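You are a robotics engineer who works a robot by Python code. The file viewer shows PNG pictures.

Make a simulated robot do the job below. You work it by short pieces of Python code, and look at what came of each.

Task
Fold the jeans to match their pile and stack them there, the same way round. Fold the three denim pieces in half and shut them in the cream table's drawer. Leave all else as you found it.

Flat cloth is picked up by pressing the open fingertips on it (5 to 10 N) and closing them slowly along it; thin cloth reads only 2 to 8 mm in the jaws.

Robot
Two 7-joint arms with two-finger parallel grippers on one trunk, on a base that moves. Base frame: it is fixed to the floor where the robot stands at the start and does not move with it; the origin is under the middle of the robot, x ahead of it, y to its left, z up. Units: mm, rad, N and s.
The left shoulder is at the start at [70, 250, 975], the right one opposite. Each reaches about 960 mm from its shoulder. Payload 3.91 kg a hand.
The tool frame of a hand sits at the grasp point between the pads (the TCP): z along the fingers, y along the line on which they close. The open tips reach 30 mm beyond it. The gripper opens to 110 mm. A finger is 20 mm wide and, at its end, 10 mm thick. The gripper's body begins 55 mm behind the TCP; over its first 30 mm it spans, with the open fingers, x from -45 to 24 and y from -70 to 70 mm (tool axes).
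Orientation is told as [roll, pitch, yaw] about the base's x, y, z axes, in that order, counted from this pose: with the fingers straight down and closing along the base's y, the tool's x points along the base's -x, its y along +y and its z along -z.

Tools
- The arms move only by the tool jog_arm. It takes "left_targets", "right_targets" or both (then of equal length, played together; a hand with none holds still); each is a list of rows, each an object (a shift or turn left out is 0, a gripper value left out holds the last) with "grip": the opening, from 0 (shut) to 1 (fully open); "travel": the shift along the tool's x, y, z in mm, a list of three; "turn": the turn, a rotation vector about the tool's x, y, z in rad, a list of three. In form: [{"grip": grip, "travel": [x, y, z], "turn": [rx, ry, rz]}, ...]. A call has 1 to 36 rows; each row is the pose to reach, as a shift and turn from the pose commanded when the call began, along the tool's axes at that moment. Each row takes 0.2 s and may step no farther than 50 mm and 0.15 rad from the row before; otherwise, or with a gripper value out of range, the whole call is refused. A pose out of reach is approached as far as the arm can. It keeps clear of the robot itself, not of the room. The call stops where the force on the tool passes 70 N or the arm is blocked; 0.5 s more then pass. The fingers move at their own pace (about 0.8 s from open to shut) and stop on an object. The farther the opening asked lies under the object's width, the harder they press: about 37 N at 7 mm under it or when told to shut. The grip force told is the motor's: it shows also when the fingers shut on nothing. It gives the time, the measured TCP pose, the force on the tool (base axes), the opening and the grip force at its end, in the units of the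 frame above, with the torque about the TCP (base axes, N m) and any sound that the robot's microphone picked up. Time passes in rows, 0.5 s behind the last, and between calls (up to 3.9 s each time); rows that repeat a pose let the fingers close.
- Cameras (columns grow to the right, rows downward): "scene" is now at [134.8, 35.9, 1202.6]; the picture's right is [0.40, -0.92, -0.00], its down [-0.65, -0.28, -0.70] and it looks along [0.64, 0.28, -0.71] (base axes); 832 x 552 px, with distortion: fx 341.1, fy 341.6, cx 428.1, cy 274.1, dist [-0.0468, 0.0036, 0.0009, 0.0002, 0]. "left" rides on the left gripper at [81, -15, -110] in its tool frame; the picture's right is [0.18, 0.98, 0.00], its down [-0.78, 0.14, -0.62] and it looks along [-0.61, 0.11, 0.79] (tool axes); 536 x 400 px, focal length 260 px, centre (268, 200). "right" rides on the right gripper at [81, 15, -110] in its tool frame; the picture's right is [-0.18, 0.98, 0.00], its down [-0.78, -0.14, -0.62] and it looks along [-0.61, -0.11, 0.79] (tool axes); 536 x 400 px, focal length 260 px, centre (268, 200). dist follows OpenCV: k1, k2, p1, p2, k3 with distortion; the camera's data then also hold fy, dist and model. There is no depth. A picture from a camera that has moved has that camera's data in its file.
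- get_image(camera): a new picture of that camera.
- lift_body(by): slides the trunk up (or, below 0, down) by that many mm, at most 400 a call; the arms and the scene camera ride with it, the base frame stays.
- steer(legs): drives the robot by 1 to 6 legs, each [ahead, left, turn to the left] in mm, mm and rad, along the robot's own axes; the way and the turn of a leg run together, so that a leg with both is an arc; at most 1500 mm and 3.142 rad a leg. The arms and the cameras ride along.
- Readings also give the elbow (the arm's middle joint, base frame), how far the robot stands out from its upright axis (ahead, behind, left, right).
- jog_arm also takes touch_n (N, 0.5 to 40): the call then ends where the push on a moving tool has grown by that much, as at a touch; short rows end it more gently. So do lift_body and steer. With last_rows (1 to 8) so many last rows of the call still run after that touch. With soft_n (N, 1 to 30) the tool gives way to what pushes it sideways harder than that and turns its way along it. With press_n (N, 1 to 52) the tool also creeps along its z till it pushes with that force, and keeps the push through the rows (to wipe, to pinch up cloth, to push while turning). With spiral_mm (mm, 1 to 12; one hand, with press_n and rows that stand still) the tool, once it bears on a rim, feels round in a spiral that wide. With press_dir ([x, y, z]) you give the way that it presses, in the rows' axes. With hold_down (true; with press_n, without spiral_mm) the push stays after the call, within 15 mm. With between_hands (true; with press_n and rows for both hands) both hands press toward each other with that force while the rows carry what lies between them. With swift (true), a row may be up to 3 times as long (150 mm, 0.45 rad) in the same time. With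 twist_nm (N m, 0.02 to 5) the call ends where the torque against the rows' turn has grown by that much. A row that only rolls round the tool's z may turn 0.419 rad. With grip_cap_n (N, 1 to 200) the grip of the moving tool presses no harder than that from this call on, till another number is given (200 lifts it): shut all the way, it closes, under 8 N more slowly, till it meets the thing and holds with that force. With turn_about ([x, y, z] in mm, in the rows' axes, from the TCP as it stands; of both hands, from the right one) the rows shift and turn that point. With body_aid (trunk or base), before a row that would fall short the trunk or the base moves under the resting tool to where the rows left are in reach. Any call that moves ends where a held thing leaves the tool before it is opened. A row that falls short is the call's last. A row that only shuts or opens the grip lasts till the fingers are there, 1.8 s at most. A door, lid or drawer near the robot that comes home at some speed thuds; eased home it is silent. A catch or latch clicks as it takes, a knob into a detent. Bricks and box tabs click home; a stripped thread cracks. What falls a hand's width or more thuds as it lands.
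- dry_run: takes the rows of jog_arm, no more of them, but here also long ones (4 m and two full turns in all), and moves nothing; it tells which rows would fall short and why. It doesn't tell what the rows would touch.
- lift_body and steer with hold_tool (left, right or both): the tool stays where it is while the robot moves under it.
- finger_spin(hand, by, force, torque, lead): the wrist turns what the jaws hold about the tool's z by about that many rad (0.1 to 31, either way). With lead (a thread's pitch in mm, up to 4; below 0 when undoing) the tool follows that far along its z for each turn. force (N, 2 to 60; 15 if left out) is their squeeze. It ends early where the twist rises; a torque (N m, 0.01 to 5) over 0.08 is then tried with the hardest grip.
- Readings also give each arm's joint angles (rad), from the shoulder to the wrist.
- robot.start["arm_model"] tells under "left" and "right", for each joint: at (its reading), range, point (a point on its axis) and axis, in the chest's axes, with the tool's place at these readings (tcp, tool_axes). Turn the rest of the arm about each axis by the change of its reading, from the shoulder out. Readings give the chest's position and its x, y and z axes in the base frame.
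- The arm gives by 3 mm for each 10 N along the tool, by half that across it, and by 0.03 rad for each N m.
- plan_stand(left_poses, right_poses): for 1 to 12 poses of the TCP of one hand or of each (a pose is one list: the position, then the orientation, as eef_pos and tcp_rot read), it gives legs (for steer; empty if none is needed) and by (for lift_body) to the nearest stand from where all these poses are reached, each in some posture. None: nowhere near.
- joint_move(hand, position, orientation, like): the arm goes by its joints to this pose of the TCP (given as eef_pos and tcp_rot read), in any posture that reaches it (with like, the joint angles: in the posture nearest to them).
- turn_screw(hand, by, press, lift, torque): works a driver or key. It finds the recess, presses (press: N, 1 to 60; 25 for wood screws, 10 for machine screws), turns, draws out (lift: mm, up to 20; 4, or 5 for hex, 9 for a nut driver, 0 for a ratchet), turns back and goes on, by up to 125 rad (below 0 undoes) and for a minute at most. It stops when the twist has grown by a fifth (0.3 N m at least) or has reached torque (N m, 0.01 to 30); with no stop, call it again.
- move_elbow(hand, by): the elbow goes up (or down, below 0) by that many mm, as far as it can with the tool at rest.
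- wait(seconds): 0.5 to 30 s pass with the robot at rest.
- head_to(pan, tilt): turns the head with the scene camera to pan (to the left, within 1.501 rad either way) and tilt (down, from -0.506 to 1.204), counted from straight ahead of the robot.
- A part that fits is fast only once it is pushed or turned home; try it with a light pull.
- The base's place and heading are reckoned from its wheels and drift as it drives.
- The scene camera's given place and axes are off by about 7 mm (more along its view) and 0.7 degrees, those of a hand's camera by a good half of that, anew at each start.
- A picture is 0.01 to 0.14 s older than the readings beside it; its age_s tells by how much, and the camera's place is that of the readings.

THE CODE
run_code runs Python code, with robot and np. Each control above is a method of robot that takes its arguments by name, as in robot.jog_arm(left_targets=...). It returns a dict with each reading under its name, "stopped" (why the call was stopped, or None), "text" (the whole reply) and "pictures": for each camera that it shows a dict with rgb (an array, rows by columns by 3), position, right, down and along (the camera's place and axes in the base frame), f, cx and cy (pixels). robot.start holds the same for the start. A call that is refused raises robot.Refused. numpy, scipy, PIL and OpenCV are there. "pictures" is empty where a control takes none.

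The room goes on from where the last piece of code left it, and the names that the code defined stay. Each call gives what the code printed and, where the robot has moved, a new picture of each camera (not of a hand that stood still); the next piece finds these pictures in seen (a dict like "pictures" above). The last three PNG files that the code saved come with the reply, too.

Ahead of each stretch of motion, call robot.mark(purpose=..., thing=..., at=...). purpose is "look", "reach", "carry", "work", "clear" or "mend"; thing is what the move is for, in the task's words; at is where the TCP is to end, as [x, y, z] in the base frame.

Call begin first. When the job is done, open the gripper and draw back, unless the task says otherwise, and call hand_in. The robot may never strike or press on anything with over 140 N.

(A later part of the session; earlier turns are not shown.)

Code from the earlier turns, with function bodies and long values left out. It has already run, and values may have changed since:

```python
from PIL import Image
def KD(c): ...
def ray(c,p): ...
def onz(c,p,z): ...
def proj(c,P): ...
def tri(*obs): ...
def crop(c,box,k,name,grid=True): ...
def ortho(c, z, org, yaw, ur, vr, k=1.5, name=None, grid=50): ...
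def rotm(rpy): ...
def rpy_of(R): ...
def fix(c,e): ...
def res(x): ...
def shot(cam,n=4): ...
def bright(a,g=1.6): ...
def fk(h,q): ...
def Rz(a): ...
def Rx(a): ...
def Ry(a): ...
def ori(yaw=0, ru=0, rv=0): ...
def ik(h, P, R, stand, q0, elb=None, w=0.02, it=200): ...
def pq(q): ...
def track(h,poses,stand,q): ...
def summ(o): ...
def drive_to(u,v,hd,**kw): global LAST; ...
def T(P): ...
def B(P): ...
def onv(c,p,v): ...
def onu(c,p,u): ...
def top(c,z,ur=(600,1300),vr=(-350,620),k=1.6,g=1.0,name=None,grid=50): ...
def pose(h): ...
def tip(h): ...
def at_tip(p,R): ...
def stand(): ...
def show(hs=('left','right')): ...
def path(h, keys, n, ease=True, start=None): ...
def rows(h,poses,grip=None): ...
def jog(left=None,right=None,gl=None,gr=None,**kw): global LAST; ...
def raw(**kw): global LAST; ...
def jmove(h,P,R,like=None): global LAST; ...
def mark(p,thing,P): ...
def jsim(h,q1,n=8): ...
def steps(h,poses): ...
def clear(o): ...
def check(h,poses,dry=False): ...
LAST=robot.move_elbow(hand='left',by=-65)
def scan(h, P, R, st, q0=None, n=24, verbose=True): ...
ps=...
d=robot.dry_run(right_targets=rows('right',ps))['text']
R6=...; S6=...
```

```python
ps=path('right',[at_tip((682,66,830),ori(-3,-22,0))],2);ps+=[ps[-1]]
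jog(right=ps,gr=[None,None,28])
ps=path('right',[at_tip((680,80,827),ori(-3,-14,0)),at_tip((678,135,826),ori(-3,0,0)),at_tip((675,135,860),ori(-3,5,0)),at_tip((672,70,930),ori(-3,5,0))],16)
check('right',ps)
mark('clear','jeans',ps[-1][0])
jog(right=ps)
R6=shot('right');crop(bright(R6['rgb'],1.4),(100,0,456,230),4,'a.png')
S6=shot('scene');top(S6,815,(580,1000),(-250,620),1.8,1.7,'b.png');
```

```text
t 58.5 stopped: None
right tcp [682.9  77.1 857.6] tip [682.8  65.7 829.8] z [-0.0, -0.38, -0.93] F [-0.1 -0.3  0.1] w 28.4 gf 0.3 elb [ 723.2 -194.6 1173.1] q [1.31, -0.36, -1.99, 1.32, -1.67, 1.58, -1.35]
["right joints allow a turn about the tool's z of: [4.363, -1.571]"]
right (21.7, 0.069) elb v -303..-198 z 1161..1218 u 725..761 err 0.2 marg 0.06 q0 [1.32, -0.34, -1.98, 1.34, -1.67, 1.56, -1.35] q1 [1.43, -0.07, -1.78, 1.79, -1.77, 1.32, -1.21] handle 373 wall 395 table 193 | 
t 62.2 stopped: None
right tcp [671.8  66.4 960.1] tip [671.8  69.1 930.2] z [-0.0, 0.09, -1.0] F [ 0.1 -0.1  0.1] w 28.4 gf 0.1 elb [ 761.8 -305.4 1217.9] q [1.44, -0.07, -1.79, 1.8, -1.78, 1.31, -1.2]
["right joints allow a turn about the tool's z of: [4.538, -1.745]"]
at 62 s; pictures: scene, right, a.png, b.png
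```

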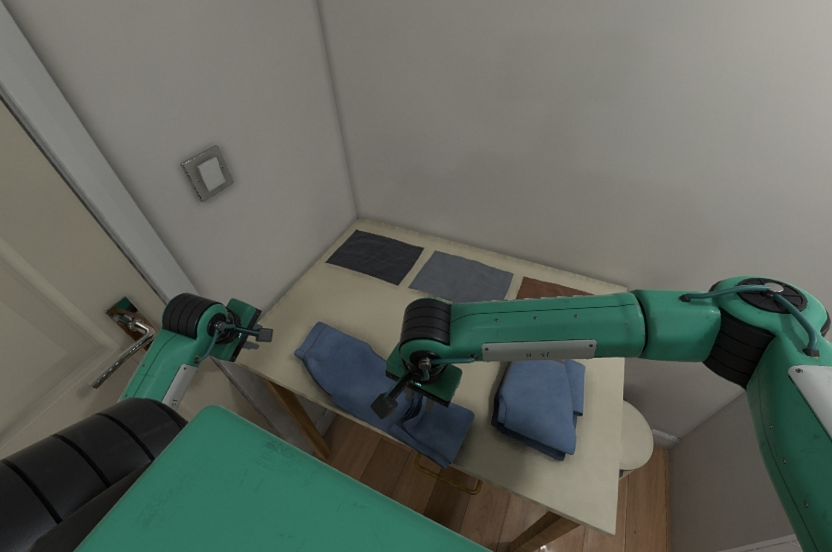

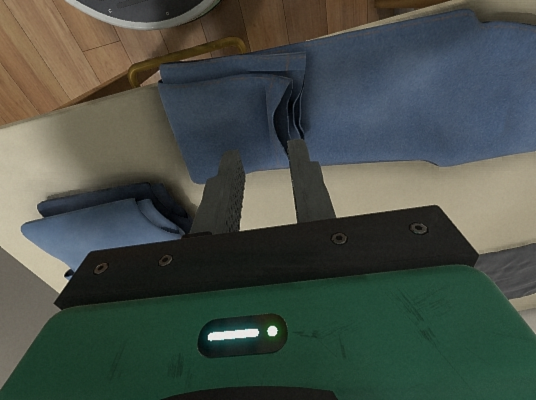

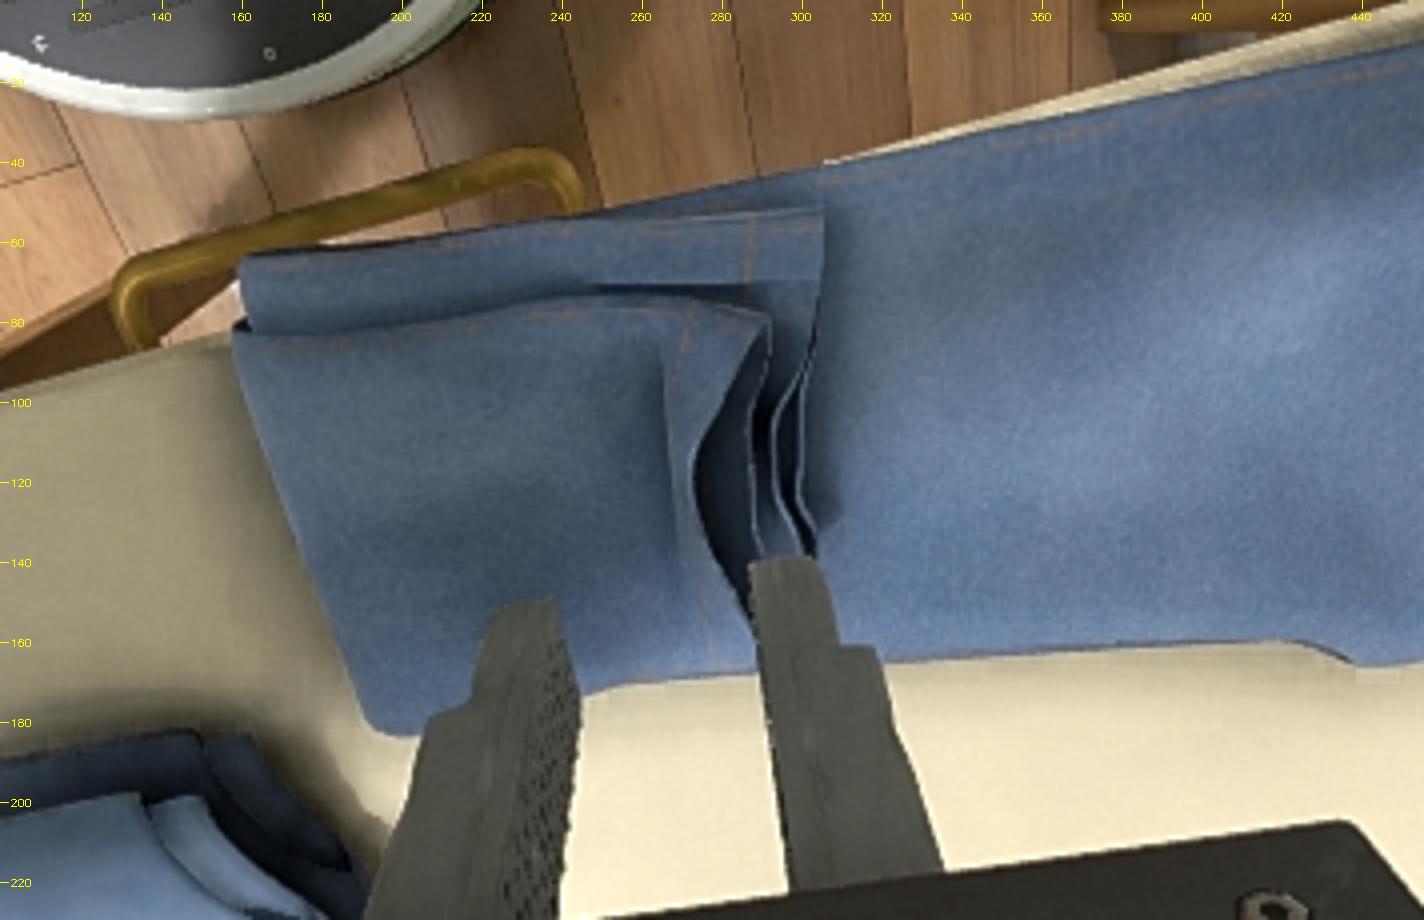

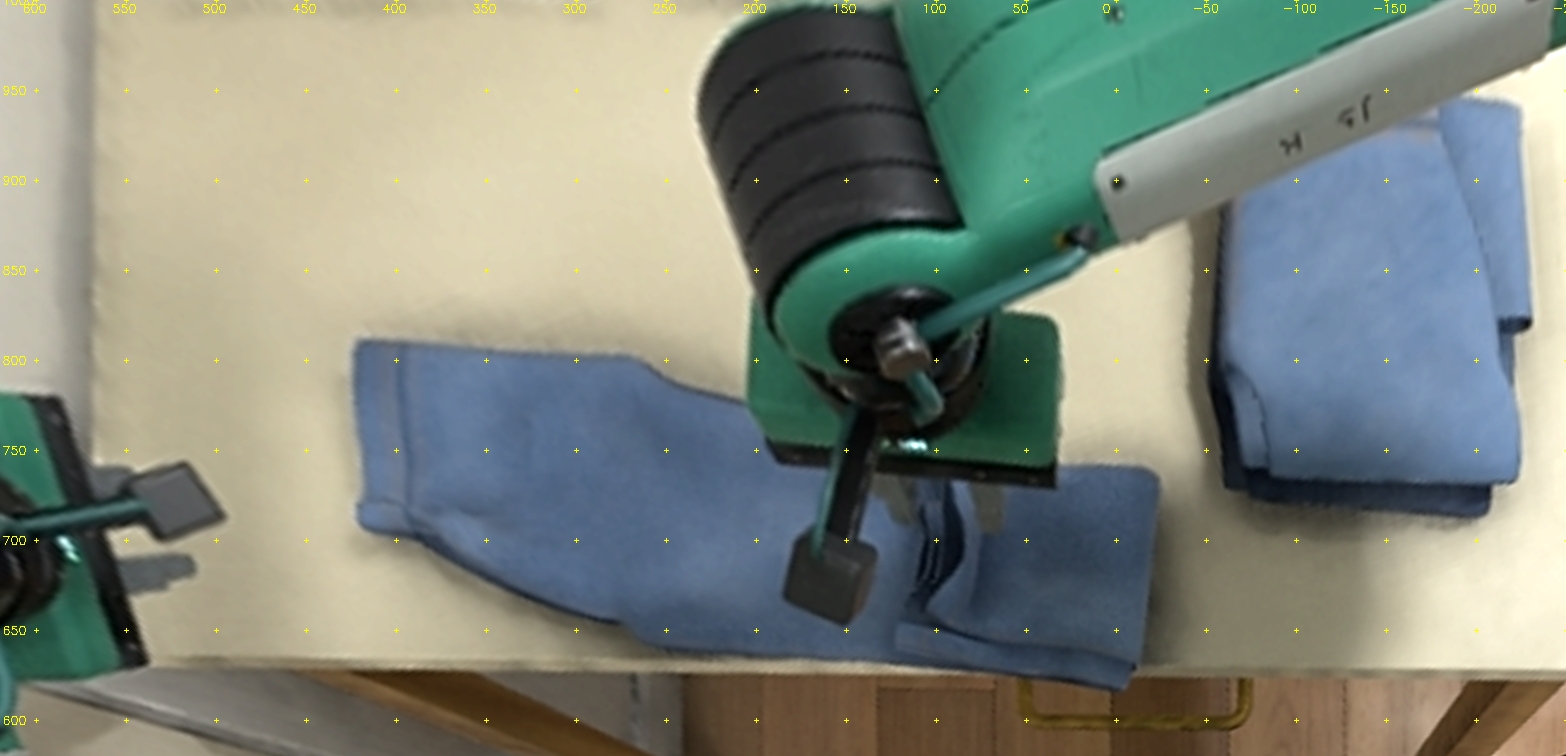

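```python
ims=[]
for z in (815,830,845):
    ims.append(np.hstack([top(c,z,(600,770),(-40,170),3,g,grid=50) for c,g in((R6,1.5),(S6,2.2))]))
Image.fromarray(np.vstack(ims)).save('a.png')
```

```text
at 62 s; pictures: a.png
```

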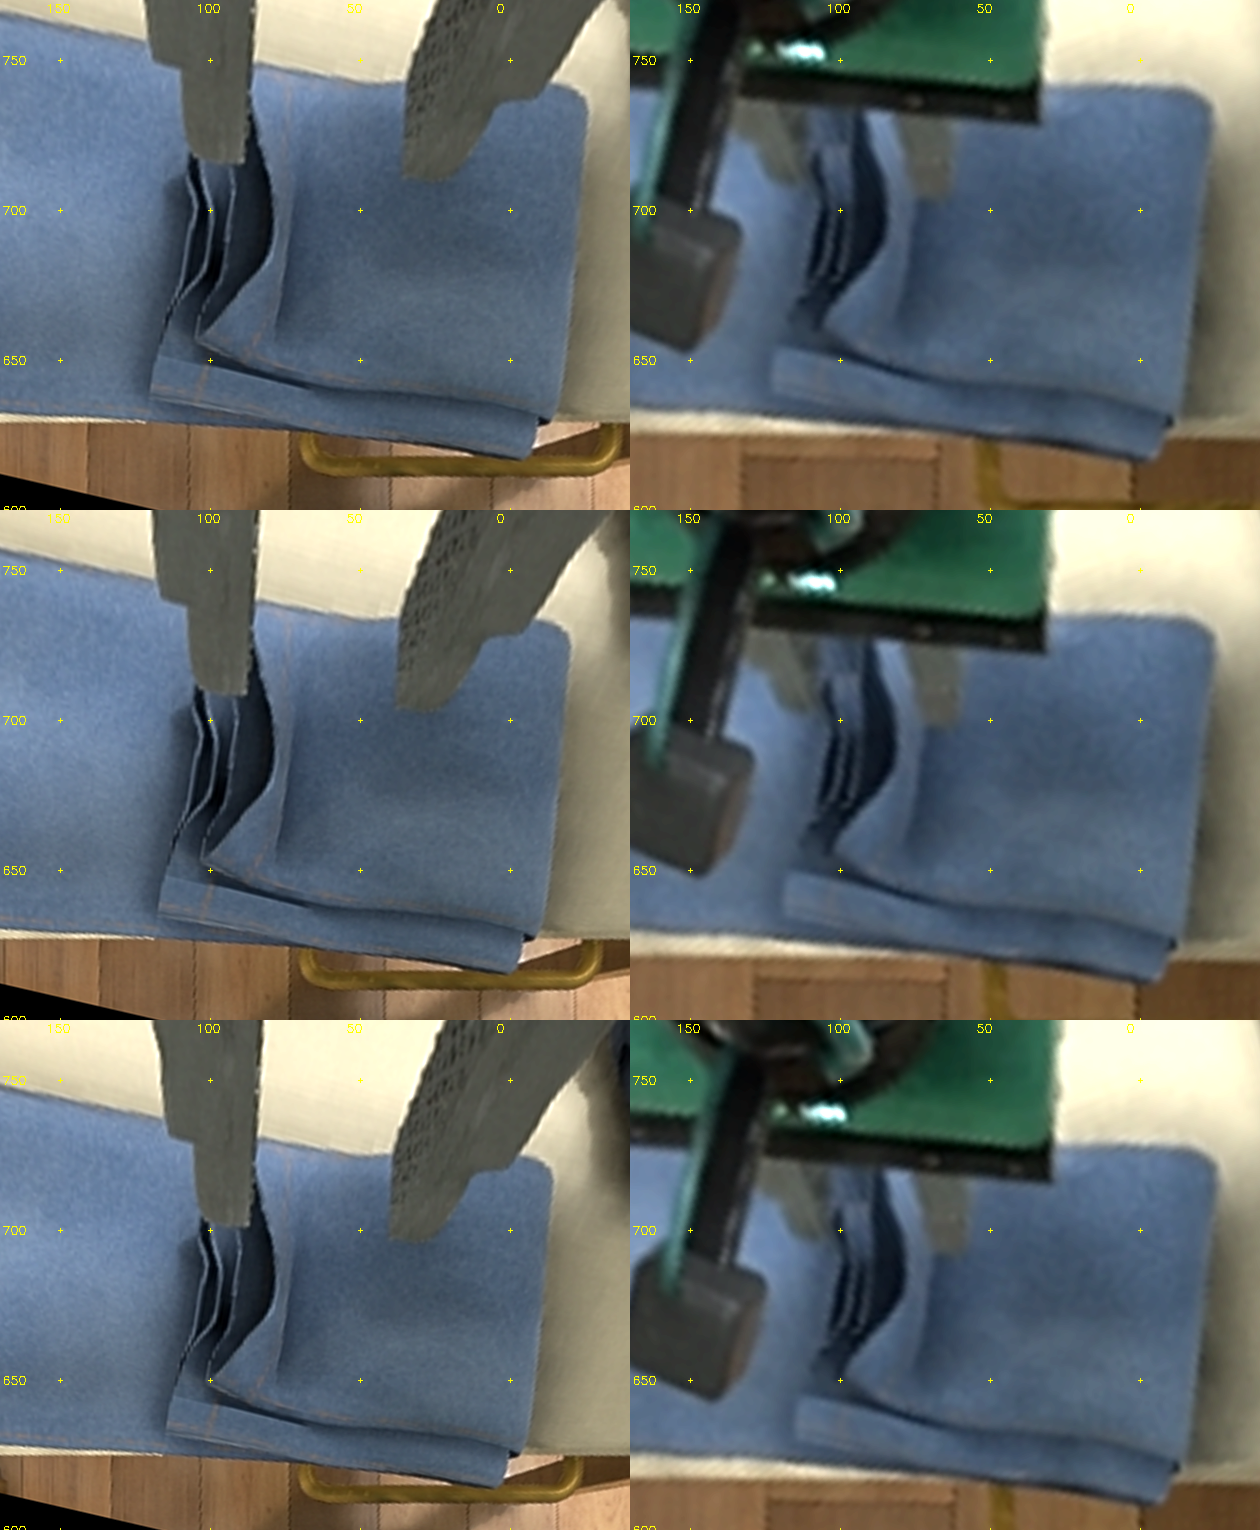

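```python
RV=ori(-3,0,0)
ps=path('right',[at_tip((690,56,850),RV),at_tip((692,62,831),RV),at_tip((692,85,824),RV),at_tip((692,98,815),RV)],14)
mark('work','jeans',ps[-1][0])
jog(right=ps,gr=[20,10,3]+[3]*11)
raw(right_targets=[{}]*8,press_n=12)
ps=path('right',[at_tip((691,100,850),RV),at_tip((672,40,930),ori(-3,5,0))],8)
mark('clear','jeans',ps[-1][0])
jog(right=ps,gr=[None,None,None,10,20,30,40,50])
R6=shot('right');crop(bright(R6['rgb'],1.4),(130,0,486,230),4,'a.png')
S6=shot('scene');top(S6,815,(580,1000),(-250,620),1.8,1.7,'b.png');
```

```text
t 65.3 stopped: None
right tcp [691.9  98.3 844.8] tip [691.9  98.3 814.8] z [-0.0, 0.0, -1.0] F [-0.1 -1.1  1.7] w 2.8 gf 0.0 elb [ 737.7 -250.9 1157. ] q [1.28, -0.21, -1.93, 1.47, -1.84, 1.25, -1.33]
["right joints allow a turn about the tool's z of: [4.712, -1.571]"]
t 67.1 stopped: None
right tcp [692.   98.2 841.1] tip [692.   98.2 811.1] z [-0.0, -0.0, -1.0] F [-0.4 -3.5 11.1] w 2.8 gf 0.0 elb [ 737.  -249.6 1154.9] q [1.27, -0.21, -1.94, 1.46, -1.84, 1.25, -1.33]
["right joints allow a turn about the tool's z of: [4.712, -1.571]"]
t 69.2 stopped: None
right tcp [671.9  36.7 955.7] tip [672.   39.5 925.8] z [0.0, 0.09, -1.0] F [ 0.3 -0.2  0.1] w 50.4 gf 0.2 elb [ 764.4 -332.5 1219.1] q [1.44, 0.0, -1.81, 1.87, -1.8, 1.3, -1.19]
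["right joints allow a turn about the tool's z of: [4.538, -1.745]"]
at 69 s; pictures: scene, right, a.png, b.png
```

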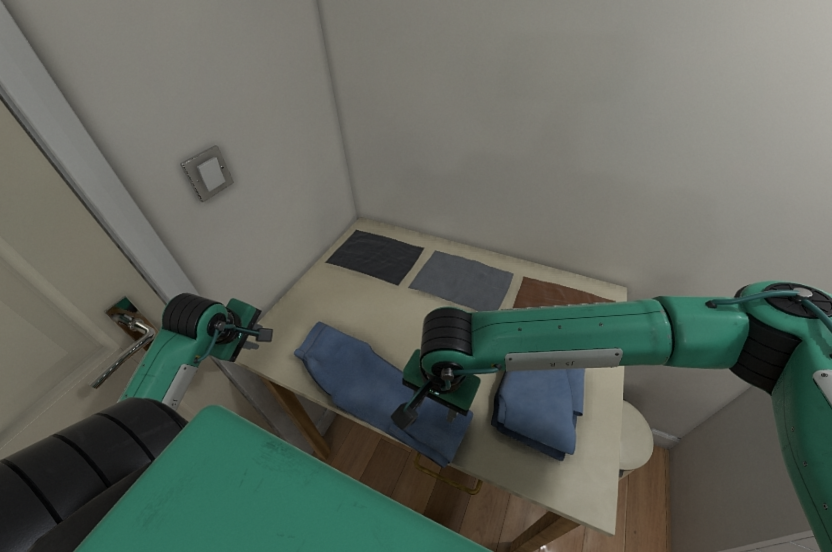

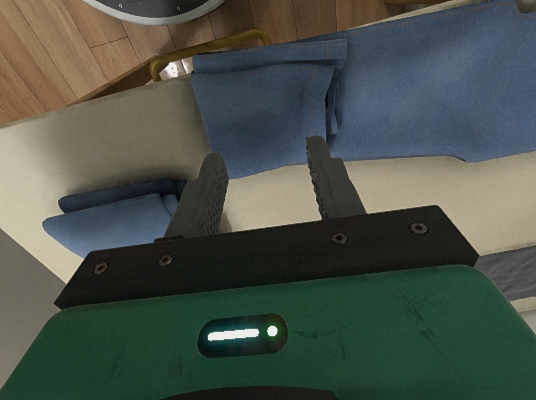

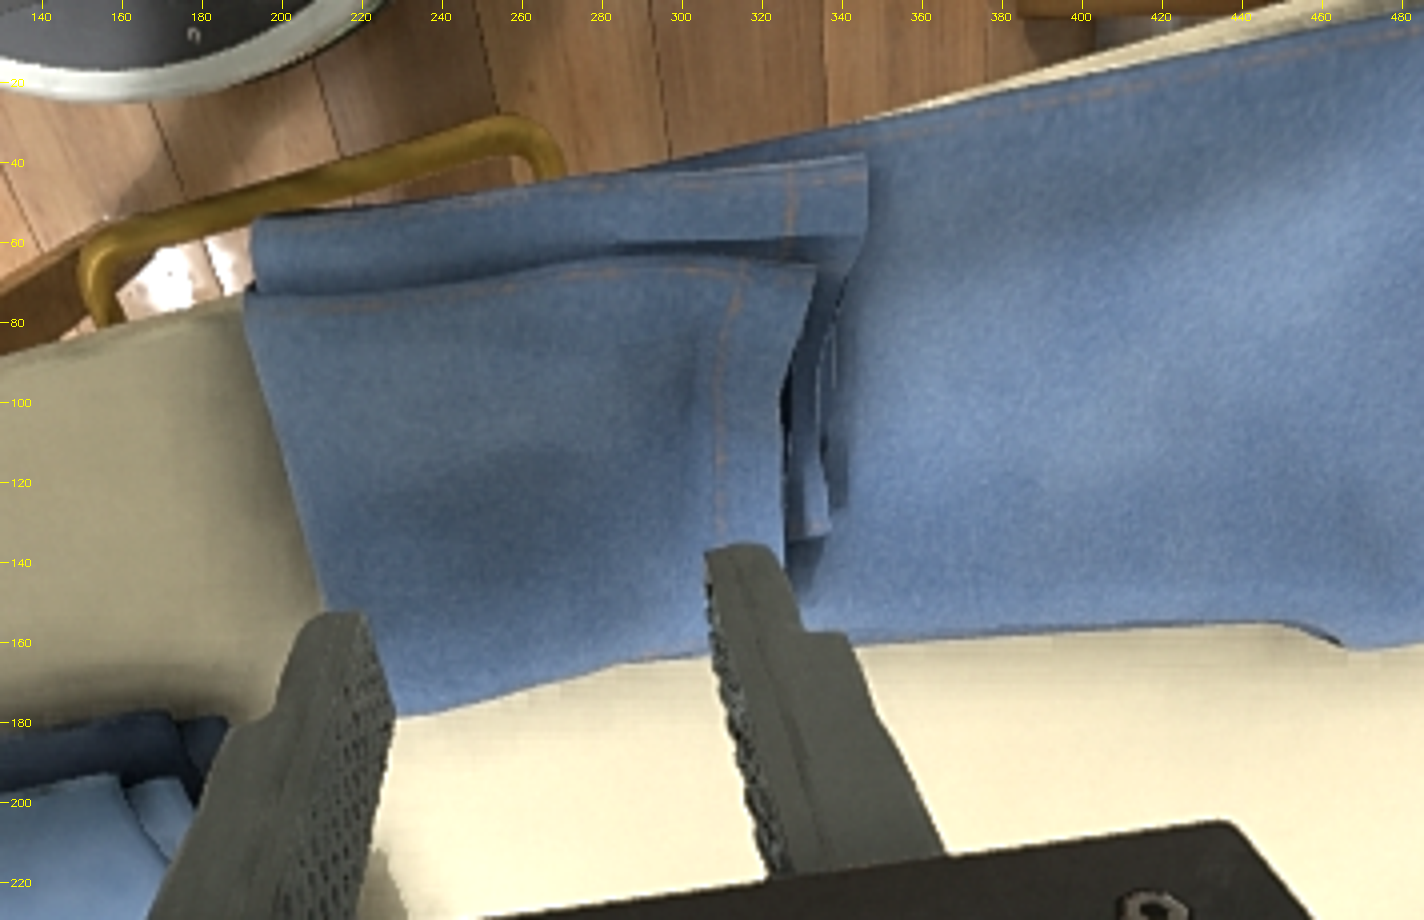

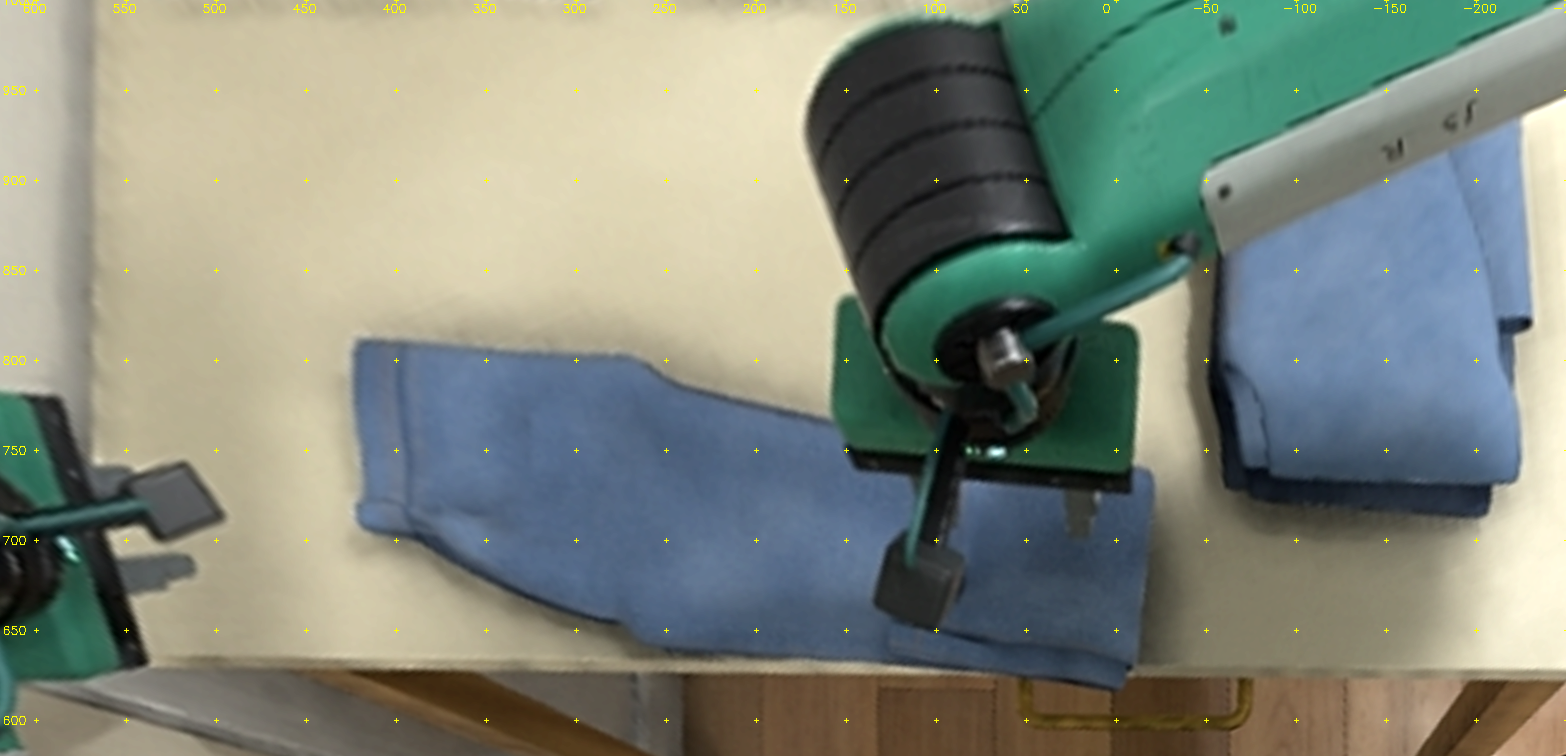

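```python
def side(az,tilt,s_=1):
    # fingers point toward azimuth az (deg from +u), tilted down by tilt; jaws close in the upright plane
    a,t=np.radians(az),np.radians(tilt)
    z=np.array([np.cos(a)*np.cos(t),np.sin(a)*np.cos(t),-np.sin(t)]);y=s_*np.array([np.cos(a)*np.sin(t),np.sin(a)*np.sin(t),np.cos(t)])
    return np.stack([np.cross(y,z),y,z],1)
def best(h,P,R,st,seeds):
    res=[]
    for q0 in seeds: res+=scan(h,P,R,st,q0,verbose=False)
    res.sort(key=lambda x:-x[3])
    return res
seeds=[[1.2,.3,-1.5,1.5,-1.8,1.4,-1],[1.0,.3,-1.2,1.5,-2.7,1.2,1],[.6,.2,-.8,1.5,2,1.2,0],[.6,.2,-.8,1.5,0,-1.2,0]]
for st in [(150,-50,0,1275),(150,-50,.4,1275),(100,0,.2,1275),(200,-100,.5,1275),(100,-50,.3,1150)]:
    print(st)
    for sg in (1,-1):
        for nm,(P,R) in dict(G=at_tip((626,75,812),side(-3,0,sg)),Pl=at_tip((845,-160,860),side(90,22,sg))).items():
            b=best('right',P,R,st,seeds)
            print(' ',sg,nm,[(x[0],pq(x[1]),x[2][3].round().tolist(),round(x[3],2)) for x in b[:2]])
```

```text
(150, -50, 0, 1275)
  1 G [(30, [0.35, -0.02, -1.53, 1.35, 1.91, 1.51, 0.17], [360.0, -272.0, 900.0], np.float64(0.38)), (30, [0.35, -0.02, -1.53, 1.35, 1.91, 1.51, 0.17], [360.0, -272.0, 900.0], np.float64(0.38))]
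  1 Pl [(60, [0.82, 0.46, -0.93, 0.93, 2.14, -1.2, -0.08], [498.0, -462.0, 1036.0], np.float64(0.73)), (60, [0.82, 0.46, -0.93, 0.93, 2.14, -1.2, -0.08], [498.0, -462.0, 1036.0], np.float64(0.73))]
  -1 G [(30, [0.35, -0.02, -1.53, 1.35, -1.23, -1.51, 0.17], [360.0, -272.0, 900.0], np.float64(0.39)), (30, [0.35, -0.02, -1.53, 1.35, -1.23, -1.51, 0.17], [360.0, -272.0, 900.0], np.float64(0.39))]
  -1 Pl [(90, [1.06, 0.54, -1.52, 0.93, -0.45, 1.04, -0.28], [532.0, -486.0, 1104.0], np.float64(0.89)), (90, [1.06, 0.54, -1.51, 0.93, -0.46, 1.04, -0.28], [532.0, -486.0, 1104.0], np.float64(0.89))]
(150, -50, 0.4, 1275)
  1 G [(0, [-0.06, 0.07, -0.9, 1.56, 1.55, 1.36, 0.1], [309.0, -266.0, 875.0], np.float64(0.47)), (0, [-0.06, 0.07, -0.9, 1.56, 1.55, 1.36, 0.1], [309.0, -266.0, 875.0], np.float64(0.47))]
  1 Pl [(60, [0.22, 0.82, -0.25, 1.31, 2.05, -1.17, 0.02], [500.0, -485.0, 1009.0], np.float64(0.81)), (60, [0.22, 0.82, -0.25, 1.31, 2.05, -1.17, 0.02], [500.0, -485.0, 1009.0], np.float64(0.81))]
  -1 G [(0, [-0.06, 0.07, -0.9, 1.56, -1.59, -1.36, 0.1], [309.0, -267.0, 875.0], np.float64(0.47)), (0, [-0.06, 0.07, -0.9, 1.56, -1.59, -1.36, 0.1], [309.0, -267.0, 875.0], np.float64(0.47))]
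  -1 Pl [(105, [0.82, 1.14, -1.4, 1.31, -0.23, 0.87, -0.43], [579.0, -524.0, 1151.0], np.float64(1.14)), (105, [0.82, 1.14, -1.4, 1.31, -0.23, 0.87, -0.43], [579.0, -524.0, 1151.0], np.float64(1.14))]
(100, 0, 0.2, 1275)
  1 G [(30, [0.27, 0.21, -1.27, 1.52, 1.88, 1.46, 0.16], [341.0, -270.0, 896.0], np.float64(0.55)), (30, [0.27, 0.21, -1.27, 1.52, 1.88, 1.46, 0.16], [341.0, -270.0, 896.0], np.float64(0.55))]
  1 Pl [(60, [0.72, 0.65, -0.69, 0.85, 2.14, -1.33, -0.15], [490.0, -412.0, 1042.0], np.float64(0.68)), (60, [0.72, 0.65, -0.69, 0.85, 2.14, -1.33, -0.15], [490.0, -412.0, 1042.0], np.float64(0.68))]
  -1 G [(30, [0.27, 0.21, -1.27, 1.52, -1.27, -1.46, 0.16], [341.0, -270.0, 896.0], np.float64(0.55)), (30, [0.27, 0.21, -1.27, 1.52, -1.27, -1.46, 0.16], [341.0, -270.0, 896.0], np.float64(0.55))]
  -1 Pl [(105, [1.09, 0.77, -1.66, 0.85, -0.19, 1.14, -0.43], [534.0, -435.0, 1137.0], np.float64(0.81)), (105, [1.09, 0.77, -1.66, 0.85, -0.19, 1.14, -0.43], [534.0, -435.0, 1137.0], np.float64(0.81))]
(200, -100, 0.5, 1275)
  1 G [(0, [-0.02, 0.03, -1.01, 1.51, 1.57, 1.56, 0.1], [383.0, -279.0, 875.0], np.float64(0.43)), (0, [-0.02, 0.03, -1.01, 1.51, 1.57, 1.56, 0.1], [383.0, -279.0, 875.0], np.float64(0.43))]
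  1 Pl [(60, [-0.08, 0.8, -0.03, 1.57, 1.97, -1.06, 0.12], [519.0, -534.0, 995.0], np.float64(0.89)), (60, [-0.08, 0.8, -0.03, 1.57, 1.97, -1.06, 0.12], [519.0, -534.0, 995.0], np.float64(0.89))]
  -1 G [(0, [-0.02, 0.03, -1.01, 1.51, -1.57, -1.56, 0.1], [383.0, -279.0, 875.0], np.float64(0.43)), (0, [-0.02, 0.03, -1.01, 1.51, -1.57, -1.56, 0.1], [383.0, -279.0, 875.0], np.float64(0.43))]
  -1 Pl [(60, [-0.07, 0.8, -0.03, 1.57, -1.17, 1.06, 0.12], [519.0, -534.0, 995.0], np.float64(0.94)), (60, [-0.07, 0.8, -0.03, 1.57, -1.17, 1.06, 0.12], [519.0, -534.0, 995.0], np.float64(0.94))]
(100, -50, 0.3, 1150)
  1 G [(15, [0.16, 0.11, -1.02, 1.8, 1.81, 1.41, -0.22], [323.0, -269.0, 758.0], np.float64(0.51)), (30, [0.34, 0.2, -1.22, 1.8, 1.96, 1.61, -0.15], [394.0, -282.0, 780.0], np.float64(0.4))]
  1 Pl [(60, [0.64, 0.85, -0.54, 1.27, 2.11, -1.22, 0.2], [498.0, -494.0, 943.0], np.float64(0.75)), (60, [0.64, 0.85, -0.54, 1.27, 2.11, -1.22, 0.2], [498.0, -494.0, 943.0], np.float64(0.75))]
  -1 G [(15, [0.16, 0.11, -1.02, 1.8, -1.33, -1.41, -0.22], [323.0, -270.0, 758.0], np.float64(0.51)), (15, [0.16, 0.11, -1.02, 1.8, -1.33, -1.41, -0.22], [323.0, -270.0, 758.0], np.float64(0.51))]
  -1 Pl [(90, [1.04, 1.03, -1.3, 1.27, -0.5, 0.99, -0.05], [527.0, -527.0, 1044.0], np.float64(1.01)), (90, [1.04, 1.03, -1.3, 1.27, -0.5, 0.99, -0.05], [527.0, -527.0, 1044.0], np.float64(1.01))]
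at 69 s; pictures: none, as the robot has not moved
```

```python
st=stand()
for P,R in [at_tip((762,392,815),ori(177,-2,0)),at_tip((760,340,900),ori(177,-8,0)),at_tip((755,210,985),ori(177,0,0)),at_tip((745,30,850),ori(177,22,0))]:
    print(P);scan('left',P,R,st,[.5,.6,-.6,1.7,-2.2,1.5,0.3])
top(S6,815,(660,860),(300,480),5,1.9,'a.png');
```

```text
[762. 393. 845.]
   15 [0.1, 0.36, 0.37, 1.77, -2.79, 2.0, -0.31] elb [431. 299. 907.] m 0.01 J6 handle 145 wall 140 table 117
   30 [0.05, 0.5, 0.26, 1.78, -2.61, 1.93, -0.16] elb [413. 348. 928.] m 0.08 J6 handle 120 wall 140 table 132
   45 [0.01, 0.69, 0.11, 1.78, -2.4, 1.81, 0.02] elb [399. 409. 968.] m 0.20 J6 handle 78 wall 128 table 155
   60 [0.0, 0.88, -0.07, 1.78, -2.22, 1.65, 0.16] elb [ 397.  462. 1021.] m 0.36 J6 handle 27 wall 75 table 179
   75 [0.07, 1.07, -0.29, 1.78, -2.07, 1.47, 0.27] elb [ 409.  502. 1082.] m 0.53 J6 handle 17 wall 35 table 193
   90 [0.3, 1.25, -0.68, 1.78, -1.93, 1.28, 0.36] elb [ 432.  528. 1148.] m 0.72 J6 handle 52 wall 9 table 193
   105 [0.94, 1.35, -1.47, 1.78, -1.79, 1.08, 0.43] elb [ 465.  538. 1213.] m 0.74 J4 handle 84 wall -1 table 193
   120 [1.67, 1.28, -2.35, 1.77, -1.66, 0.88, 0.47] elb [ 507.  531. 1275.] m 0.21 J3 handle 120 wall 6 table 193
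[760.  344.2 929.7]
   45 [0.08, 0.75, 0.09, 1.94, -2.17, 1.95, 0.21] elb [420. 428. 988.] m 0.06 J6 handle 56 wall 109 table 194
   60 [0.08, 0.96, -0.06, 1.94, -2.0, 1.76, 0.33] elb [ 414.  480. 1047.] m 0.25 J6 handle 12 wall 57 table 231
   75 [0.15, 1.16, -0.29, 1.94, -1.86, 1.55, 0.41] elb [ 420.  518. 1117.] m 0.46 J6 handle 36 wall 19 table 266
   90 [0.49, 1.34, -0.77, 1.94, -1.73, 1.33, 0.46] elb [ 437.  540. 1192.] m 0.58 J4 handle 99 wall -3 table 276
   105 [1.54, 1.39, -1.96, 1.94, -1.6, 1.11, 0.48] elb [ 464.  543. 1266.] m 0.58 J4 handle 145 wall -6 table 276
[ 755.  210. 1015.]
   60 [0.56, 0.93, -0.54, 2.18, -1.96, 1.97, 0.84] elb [ 524.  465. 1075.] m 0.04 J6 handle 34 wall 72 table 231
   75 [0.84, 1.09, -0.91, 2.18, -1.83, 1.74, 0.91] elb [ 532.  500. 1154.] m 0.27 J6 handle 75 wall 37 table 302
   90 [1.34, 1.18, -1.5, 2.18, -1.72, 1.51, 0.96] elb [ 544.  513. 1238.] m 0.33 J4 handle 152 wall 24 table 363
   105 [1.87, 1.12, -2.13, 2.18, -1.62, 1.27, 0.99] elb [ 560.  504. 1323.] m 0.33 J4 handle 235 wall 33 table 363
   120 [2.19, 0.96, -2.54, 2.18, -1.52, 1.03, 0.99] elb [ 577.  473. 1402.] m 0.02 J3 handle 305 wall 64 table 363
[745.   18.8 877.8]
   75 [1.02, 0.47, -1.55, 1.91, -2.14, 1.91, 1.4] elb [ 687.  313. 1087.] m 0.10 J6 handle 209 wall 209 table 212
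   90 [1.25, 0.44, -1.81, 1.91, -1.98, 1.71, 1.51] elb [ 723.  305. 1157.] m 0.30 J6 handle 257 wall 217 table 212
   105 [1.46, 0.37, -2.06, 1.91, -1.84, 1.5, 1.58] elb [ 749.  278. 1227.] m 0.50 J6 handle 317 wall 244 table 212
   120 [1.64, 0.26, -2.27, 1.91, -1.7, 1.29, 1.63] elb [ 764.  236. 1292.] m 0.29 J3 handle 372 wall 286 table 212
   135 [1.79, 0.11, -2.46, 1.91, -1.57, 1.06, 1.64] elb [ 765.  180. 1347.] m 0.10 J3 handle 406 wall 342 table 212
at 69 s; pictures: a.png
```

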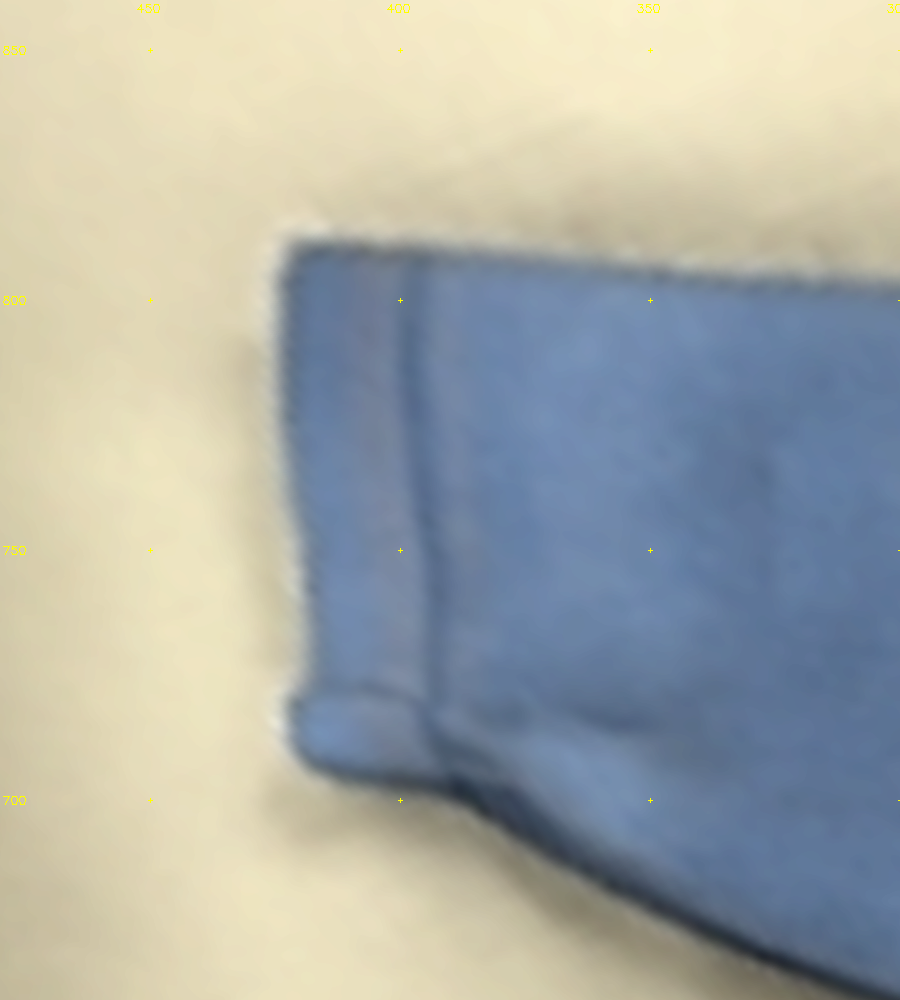

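```python
st=(160,-110,0.06,1275)
for P,R in [at_tip((762,392,815),ori(177,-2,0)),at_tip((760,340,900),ori(177,-4,0)),at_tip((755,210,985),ori(177,4,0)),at_tip((745,30,850),ori(177,22,0)),at_tip((660,75,815),ori(177,0,0))]:
    print(P);scan('left',P,R,st,[.5,.6,-.6,1.7,-2.2,1.5,0.3])
print('G');scan('right',*at_tip((626,75,812),side(-3,0,-1)),st,[.35,0,-1.5,1.35,-1.2,-1.5,.17])
print('Pl');scan('right',*at_tip((845,-160,860),side(90,22,-1)),st,[.8,.5,-1,1,-.8,1,0])
```

```text
[762. 393. 845.]
   15 [0.53, 0.35, 0.11, 1.26, -2.85, 1.84, -0.31] elb [415. 298. 963.] m 0.01 J5 handle 142 wall 140 table 150
   30 [0.53, 0.5, -0.11, 1.26, -2.61, 1.78, -0.16] elb [400. 347. 982.] m 0.23 J6 handle 117 wall 140 table 161
   45 [0.57, 0.64, -0.34, 1.26, -2.38, 1.69, -0.04] elb [ 393.  391. 1013.] m 0.32 J6 handle 90 wall 136 table 176
   60 [0.66, 0.78, -0.62, 1.26, -2.17, 1.56, 0.07] elb [ 393.  428. 1054.] m 0.44 J6 handle 63 wall 109 table 191
   75 [0.81, 0.88, -0.95, 1.26, -1.97, 1.42, 0.14] elb [ 401.  455. 1101.] m 0.58 J6 handle 61 wall 82 table 193
   90 [1.03, 0.94, -1.34, 1.26, -1.77, 1.27, 0.19] elb [ 416.  470. 1152.] m 0.74 J6 handle 80 wall 67 table 193
   105 [1.28, 0.95, -1.76, 1.26, -1.57, 1.11, 0.21] elb [ 437.  472. 1202.] m 0.81 J3 handle 99 wall 65 table 193
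   120 [1.51, 0.89, -2.16, 1.26, -1.35, 0.95, 0.19] elb [ 462.  461. 1250.] m 0.41 J3 handle 124 wall 76 table 193
   135 [1.67, 0.79, -2.49, 1.26, -1.1, 0.8, 0.12] elb [ 491.  437. 1290.] m 0.07 J3 handle 148 wall 100 table 193
[760.  342.1 929.9]
   30 [0.58, 0.51, -0.15, 1.46, -2.51, 1.98, -0.01] elb [414. 351. 994.] m 0.03 J6 handle 131 wall 179 table 200
   45 [0.63, 0.67, -0.38, 1.46, -2.27, 1.85, 0.13] elb [ 405.  400. 1031.] m 0.15 J6 handle 85 wall 137 table 224
   60 [0.74, 0.82, -0.65, 1.46, -2.06, 1.7, 0.24] elb [ 403.  441. 1079.] m 0.30 J6 handle 63 wall 96 table 250
   75 [0.93, 0.93, -1.0, 1.46, -1.87, 1.54, 0.31] elb [ 407.  468. 1135.] m 0.47 J6 handle 78 wall 69 table 275
   90 [1.21, 0.99, -1.43, 1.46, -1.68, 1.36, 0.34] elb [ 419.  481. 1196.] m 0.64 J6 handle 121 wall 56 table 277
   105 [1.51, 0.98, -1.88, 1.46, -1.49, 1.18, 0.35] elb [ 436.  480. 1256.] m 0.68 J3 handle 160 wall 57 table 277
   120 [1.75, 0.89, -2.28, 1.46, -1.29, 1.0, 0.31] elb [ 459.  462. 1312.] m 0.28 J3 handle 191 wall 75 table 277
   135 [1.89, 0.79, -2.56, 1.46, -1.08, 0.86, 0.24] elb [ 480.  437. 1354.] m 0.01 J3 handle 214 wall 100 table 277
[ 755.   207.9 1014.9]
   60 [0.96, 0.69, -0.86, 1.68, -2.07, 1.93, 0.61] elb [ 469.  405. 1105.] m 0.08 J6 handle 101 wall 132 table 280
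   75 [1.17, 0.79, -1.19, 1.68, -1.88, 1.74, 0.7] elb [ 474.  433. 1170.] m 0.27 J6 handle 124 wall 104 table 329
   90 [1.44, 0.83, -1.56, 1.68, -1.71, 1.54, 0.74] elb [ 482.  443. 1240.] m 0.46 J6 handle 177 wall 94 table 362
   105 [1.71, 0.8, -1.94, 1.68, -1.55, 1.34, 0.75] elb [ 491.  435. 1311.] m 0.62 J3 handle 245 wall 102 table 362
   120 [1.93, 0.7, -2.27, 1.68, -1.37, 1.14, 0.73] elb [ 502.  408. 1376.] m 0.29 J3 handle 308 wall 129 table 362
   135 [2.08, 0.56, -2.55, 1.68, -1.17, 0.95, 0.66] elb [ 512.  366. 1432.] m 0.02 J3 handle 353 wall 171 table 362
[745.   18.8 877.8]
   60 [0.93, 0.26, -1.22, 1.45, -2.42, 1.95, 0.89] elb [ 530.  249. 1049.] m 0.06 J6 handle 233 wall 288 table 195
   75 [1.1, 0.3, -1.47, 1.45, -2.19, 1.82, 1.02] elb [ 558.  264. 1103.] m 0.19 J6 handle 230 wall 273 table 212
   90 [1.27, 0.29, -1.72, 1.45, -1.98, 1.66, 1.11] elb [ 581.  264. 1161.] m 0.35 J6 handle 252 wall 273 table 212
   105 [1.44, 0.25, -1.97, 1.45, -1.79, 1.49, 1.17] elb [ 599.  249. 1219.] m 0.52 J6 handle 296 wall 273 table 212
   120 [1.59, 0.17, -2.2, 1.45, -1.6, 1.31, 1.19] elb [ 610.  219. 1273.] m 0.36 J3 handle 353 wall 303 table 212
   135 [1.71, 0.05, -2.42, 1.45, -1.41, 1.13, 1.18] elb [ 614.  177. 1319.] m 0.15 J3 handle 410 wall 345 table 212
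   150 [1.78, -0.04, -2.56, 1.45, -1.26, 1.01, 1.14] elb [ 611.  143. 1345.] m 0.01 J3 handle 431 wall 379 table 212
[660.  75. 845.]
   15 [0.3, 0.18, -0.43, 1.81, -2.82, 2.0, 0.4] elb [347. 219. 904.] m 0.01 J6 handle 290 wall 318 table 155
   30 [0.37, 0.32, -0.58, 1.81, -2.65, 1.94, 0.56] elb [366. 268. 925.] m 0.07 J6 handle 233 wall 269 table 160
   45 [0.51, 0.47, -0.8, 1.81, -2.44, 1.82, 0.74] elb [397. 324. 966.] m 0.19 J6 handle 164 wall 213 table 170
   60 [0.69, 0.59, -1.07, 1.81, -2.26, 1.66, 0.89] elb [ 431.  366. 1019.] m 0.34 J6 handle 115 wall 171 table 185
   75 [0.92, 0.66, -1.37, 1.81, -2.11, 1.49, 1.02] elb [ 468.  389. 1081.] m 0.52 J6 handle 105 wall 148 table 193
   90 [1.17, 0.66, -1.7, 1.81, -1.97, 1.3, 1.11] elb [ 504.  393. 1148.] m 0.70 J4 handle 135 wall 144 table 193
   105 [1.41, 0.61, -2.01, 1.81, -1.85, 1.1, 1.19] elb [ 537.  378. 1214.] m 0.56 J3 handle 193 wall 159 table 193
   120 [1.6, 0.5, -2.28, 1.81, -1.73, 0.89, 1.25] elb [ 564.  345. 1276.] m 0.28 J3 handle 262 wall 192 table 193
   135 [1.75, 0.35, -2.52, 1.81, -1.6, 0.68, 1.27] elb [ 584.  295. 1330.] m 0.05 J3 handle 330 wall 242 table 193
G
   0 [0.08, -0.2, -1.16, 1.22, -1.61, -1.28, 0.14] elb [ 282. -256.  889.] m 0.21 J2 handle 451 wall 469 table 179
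   15 [0.22, -0.15, -1.35, 1.22, -1.4, -1.43, 0.15] elb [ 334. -269.  894.] m 0.25 J2 handle 451 wall 469 table 179
   30 [0.37, -0.13, -1.55, 1.22, -1.19, -1.58, 0.2] elb [ 385. -272.  908.] m 0.27 J2 handle 451 wall 469 table 179
   45 [0.51, -0.14, -1.75, 1.22, -0.98, -1.72, 0.27] elb [ 432. -265.  932.] m 0.26 J2 handle 451 wall 469 table 169
   60 [0.65, -0.18, -1.94, 1.22, -0.75, -1.84, 0.37] elb [ 472. -249.  962.] m 0.17 J6 handle 451 wall 469 table 155
   75 [0.78, -0.25, -2.13, 1.22, -0.49, -1.93, 0.5] elb [ 503. -224.  997.] m 0.08 J6 handle 451 wall 469 table 151
   90 [0.9, -0.34, -2.32, 1.22, -0.23, -1.98, 0.66] elb [ 522. -191. 1034.] m 0.02 J6 handle 451 wall 469 table 153
   105 [0.96, -0.39, -2.42, 1.22, -0.07, -1.99, 0.75] elb [ 527. -172. 1055.] m 0.01 J2 handle 451 wall 469 table 156
Pl
   0 [0.55, 0.04, 0.06, 1.07, -1.95, 1.61, 0.05] elb [ 475. -358.  946.] m 0.40 J6 handle 837 wall 390 table 95
   15 [0.56, 0.17, -0.16, 1.07, -1.73, 1.47, 0.09] elb [ 477. -404.  952.] m 0.53 J6 handle 867 wall 390 table 106
   30 [0.59, 0.29, -0.4, 1.07, -1.51, 1.34, 0.09] elb [ 485. -448.  967.] m 0.67 J6 handle 884 wall 390 table 107
   45 [0.66, 0.4, -0.65, 1.08, -1.28, 1.2, 0.07] elb [ 498. -485.  992.] m 0.81 J2 handle 889 wall 390 table 107
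   60 [0.76, 0.5, -0.93, 1.08, -1.03, 1.07, 0.01] elb [ 515. -514. 1025.] m 0.90 J2 handle 889 wall 390 table 107
   75 [0.89, 0.56, -1.22, 1.08, -0.76, 0.96, -0.09] elb [ 536. -532. 1063.] m 0.96 J2 handle 889 wall 390 table 107
   90 [1.04, 0.58, -1.53, 1.08, -0.45, 0.89, -0.24] elb [ 558. -539. 1104.] m 0.98 J2 handle 889 wall 390 table 107
   105 [1.2, 0.57, -1.84, 1.08, -0.11, 0.85, -0.41] elb [ 580. -533. 1144.] m 0.73 J3 handle 889 wall 390 table 107
   120 [1.33, 0.52, -2.14, 1.08, 0.23, 0.85, -0.6] elb [ 601. -516. 1182.] m 0.43 J3 handle 889 wall 390 table 107
   135 [1.44, 0.43, -2.42, 1.08, 0.56, 0.91, -0.76] elb [ 619. -487. 1215.] m 0.15 J3 handle 889 wall 390 table 107
   150 [1.49, 0.38, -2.56, 1.08, 0.72, 0.95, -0.84] elb [ 628. -468. 1230.] m 0.01 J3 handle 889 wall 390 table 107
at 69 s; pictures: none, as the robot has not moved
```

```python
def drive_to(u,v,hd,**kw):
    global LAST
    st=stand();d=Rz(-st[2])@np.array([u-st[0],v-st[1],0]);th=hd-st[2]
    if abs(th)>1e-3:
        V=np.array([[np.sin(th),-(1-np.cos(th))],[1-np.cos(th),np.sin(th)]])/th
        d=np.linalg.solve(V,d[:2])
    LAST=robot.steer(legs=[[float(d[0]),float(d[1]),float(th)]],**kw);print('stand',np.round(stand(),2).tolist(),LAST['stopped']);return LAST
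mark('reach','jeans',(762,392,870))
drive_to(160,-115,0.04)
S7=shot('scene');top(S7,800,(580,1300),(-350,620),1.5,1.7,'a.png');show()
```

```text
stand [158.64, -114.29, 0.04, 1275.0] None
t 71.2 stopped: None
left tcp [496.2 464.  916.7] tip [508.2 469.8 889.9] z [0.4, 0.19, -0.89] F [ 0.2  0.2 -0.6] w 25.6 gf 0.1 elb [ 71.9 354.2 972.9] q [-0.48, 0.56, 0.64, 2.17, -2.5, 1.48, -1.67]
right tcp [526.3  38.2 955.2] tip [526.3  40.8 925.3] z [-0.0, 0.09, -1.0] F [-0.  -0.1  0.2] w 50.4 gf 0.0 elb [ 635.7 -326.  1219.1] q [1.44, -0.0, -1.81, 1.86, -1.8, 1.3, -1.19]
at 71 s; pictures: scene, right, left, a.png
```

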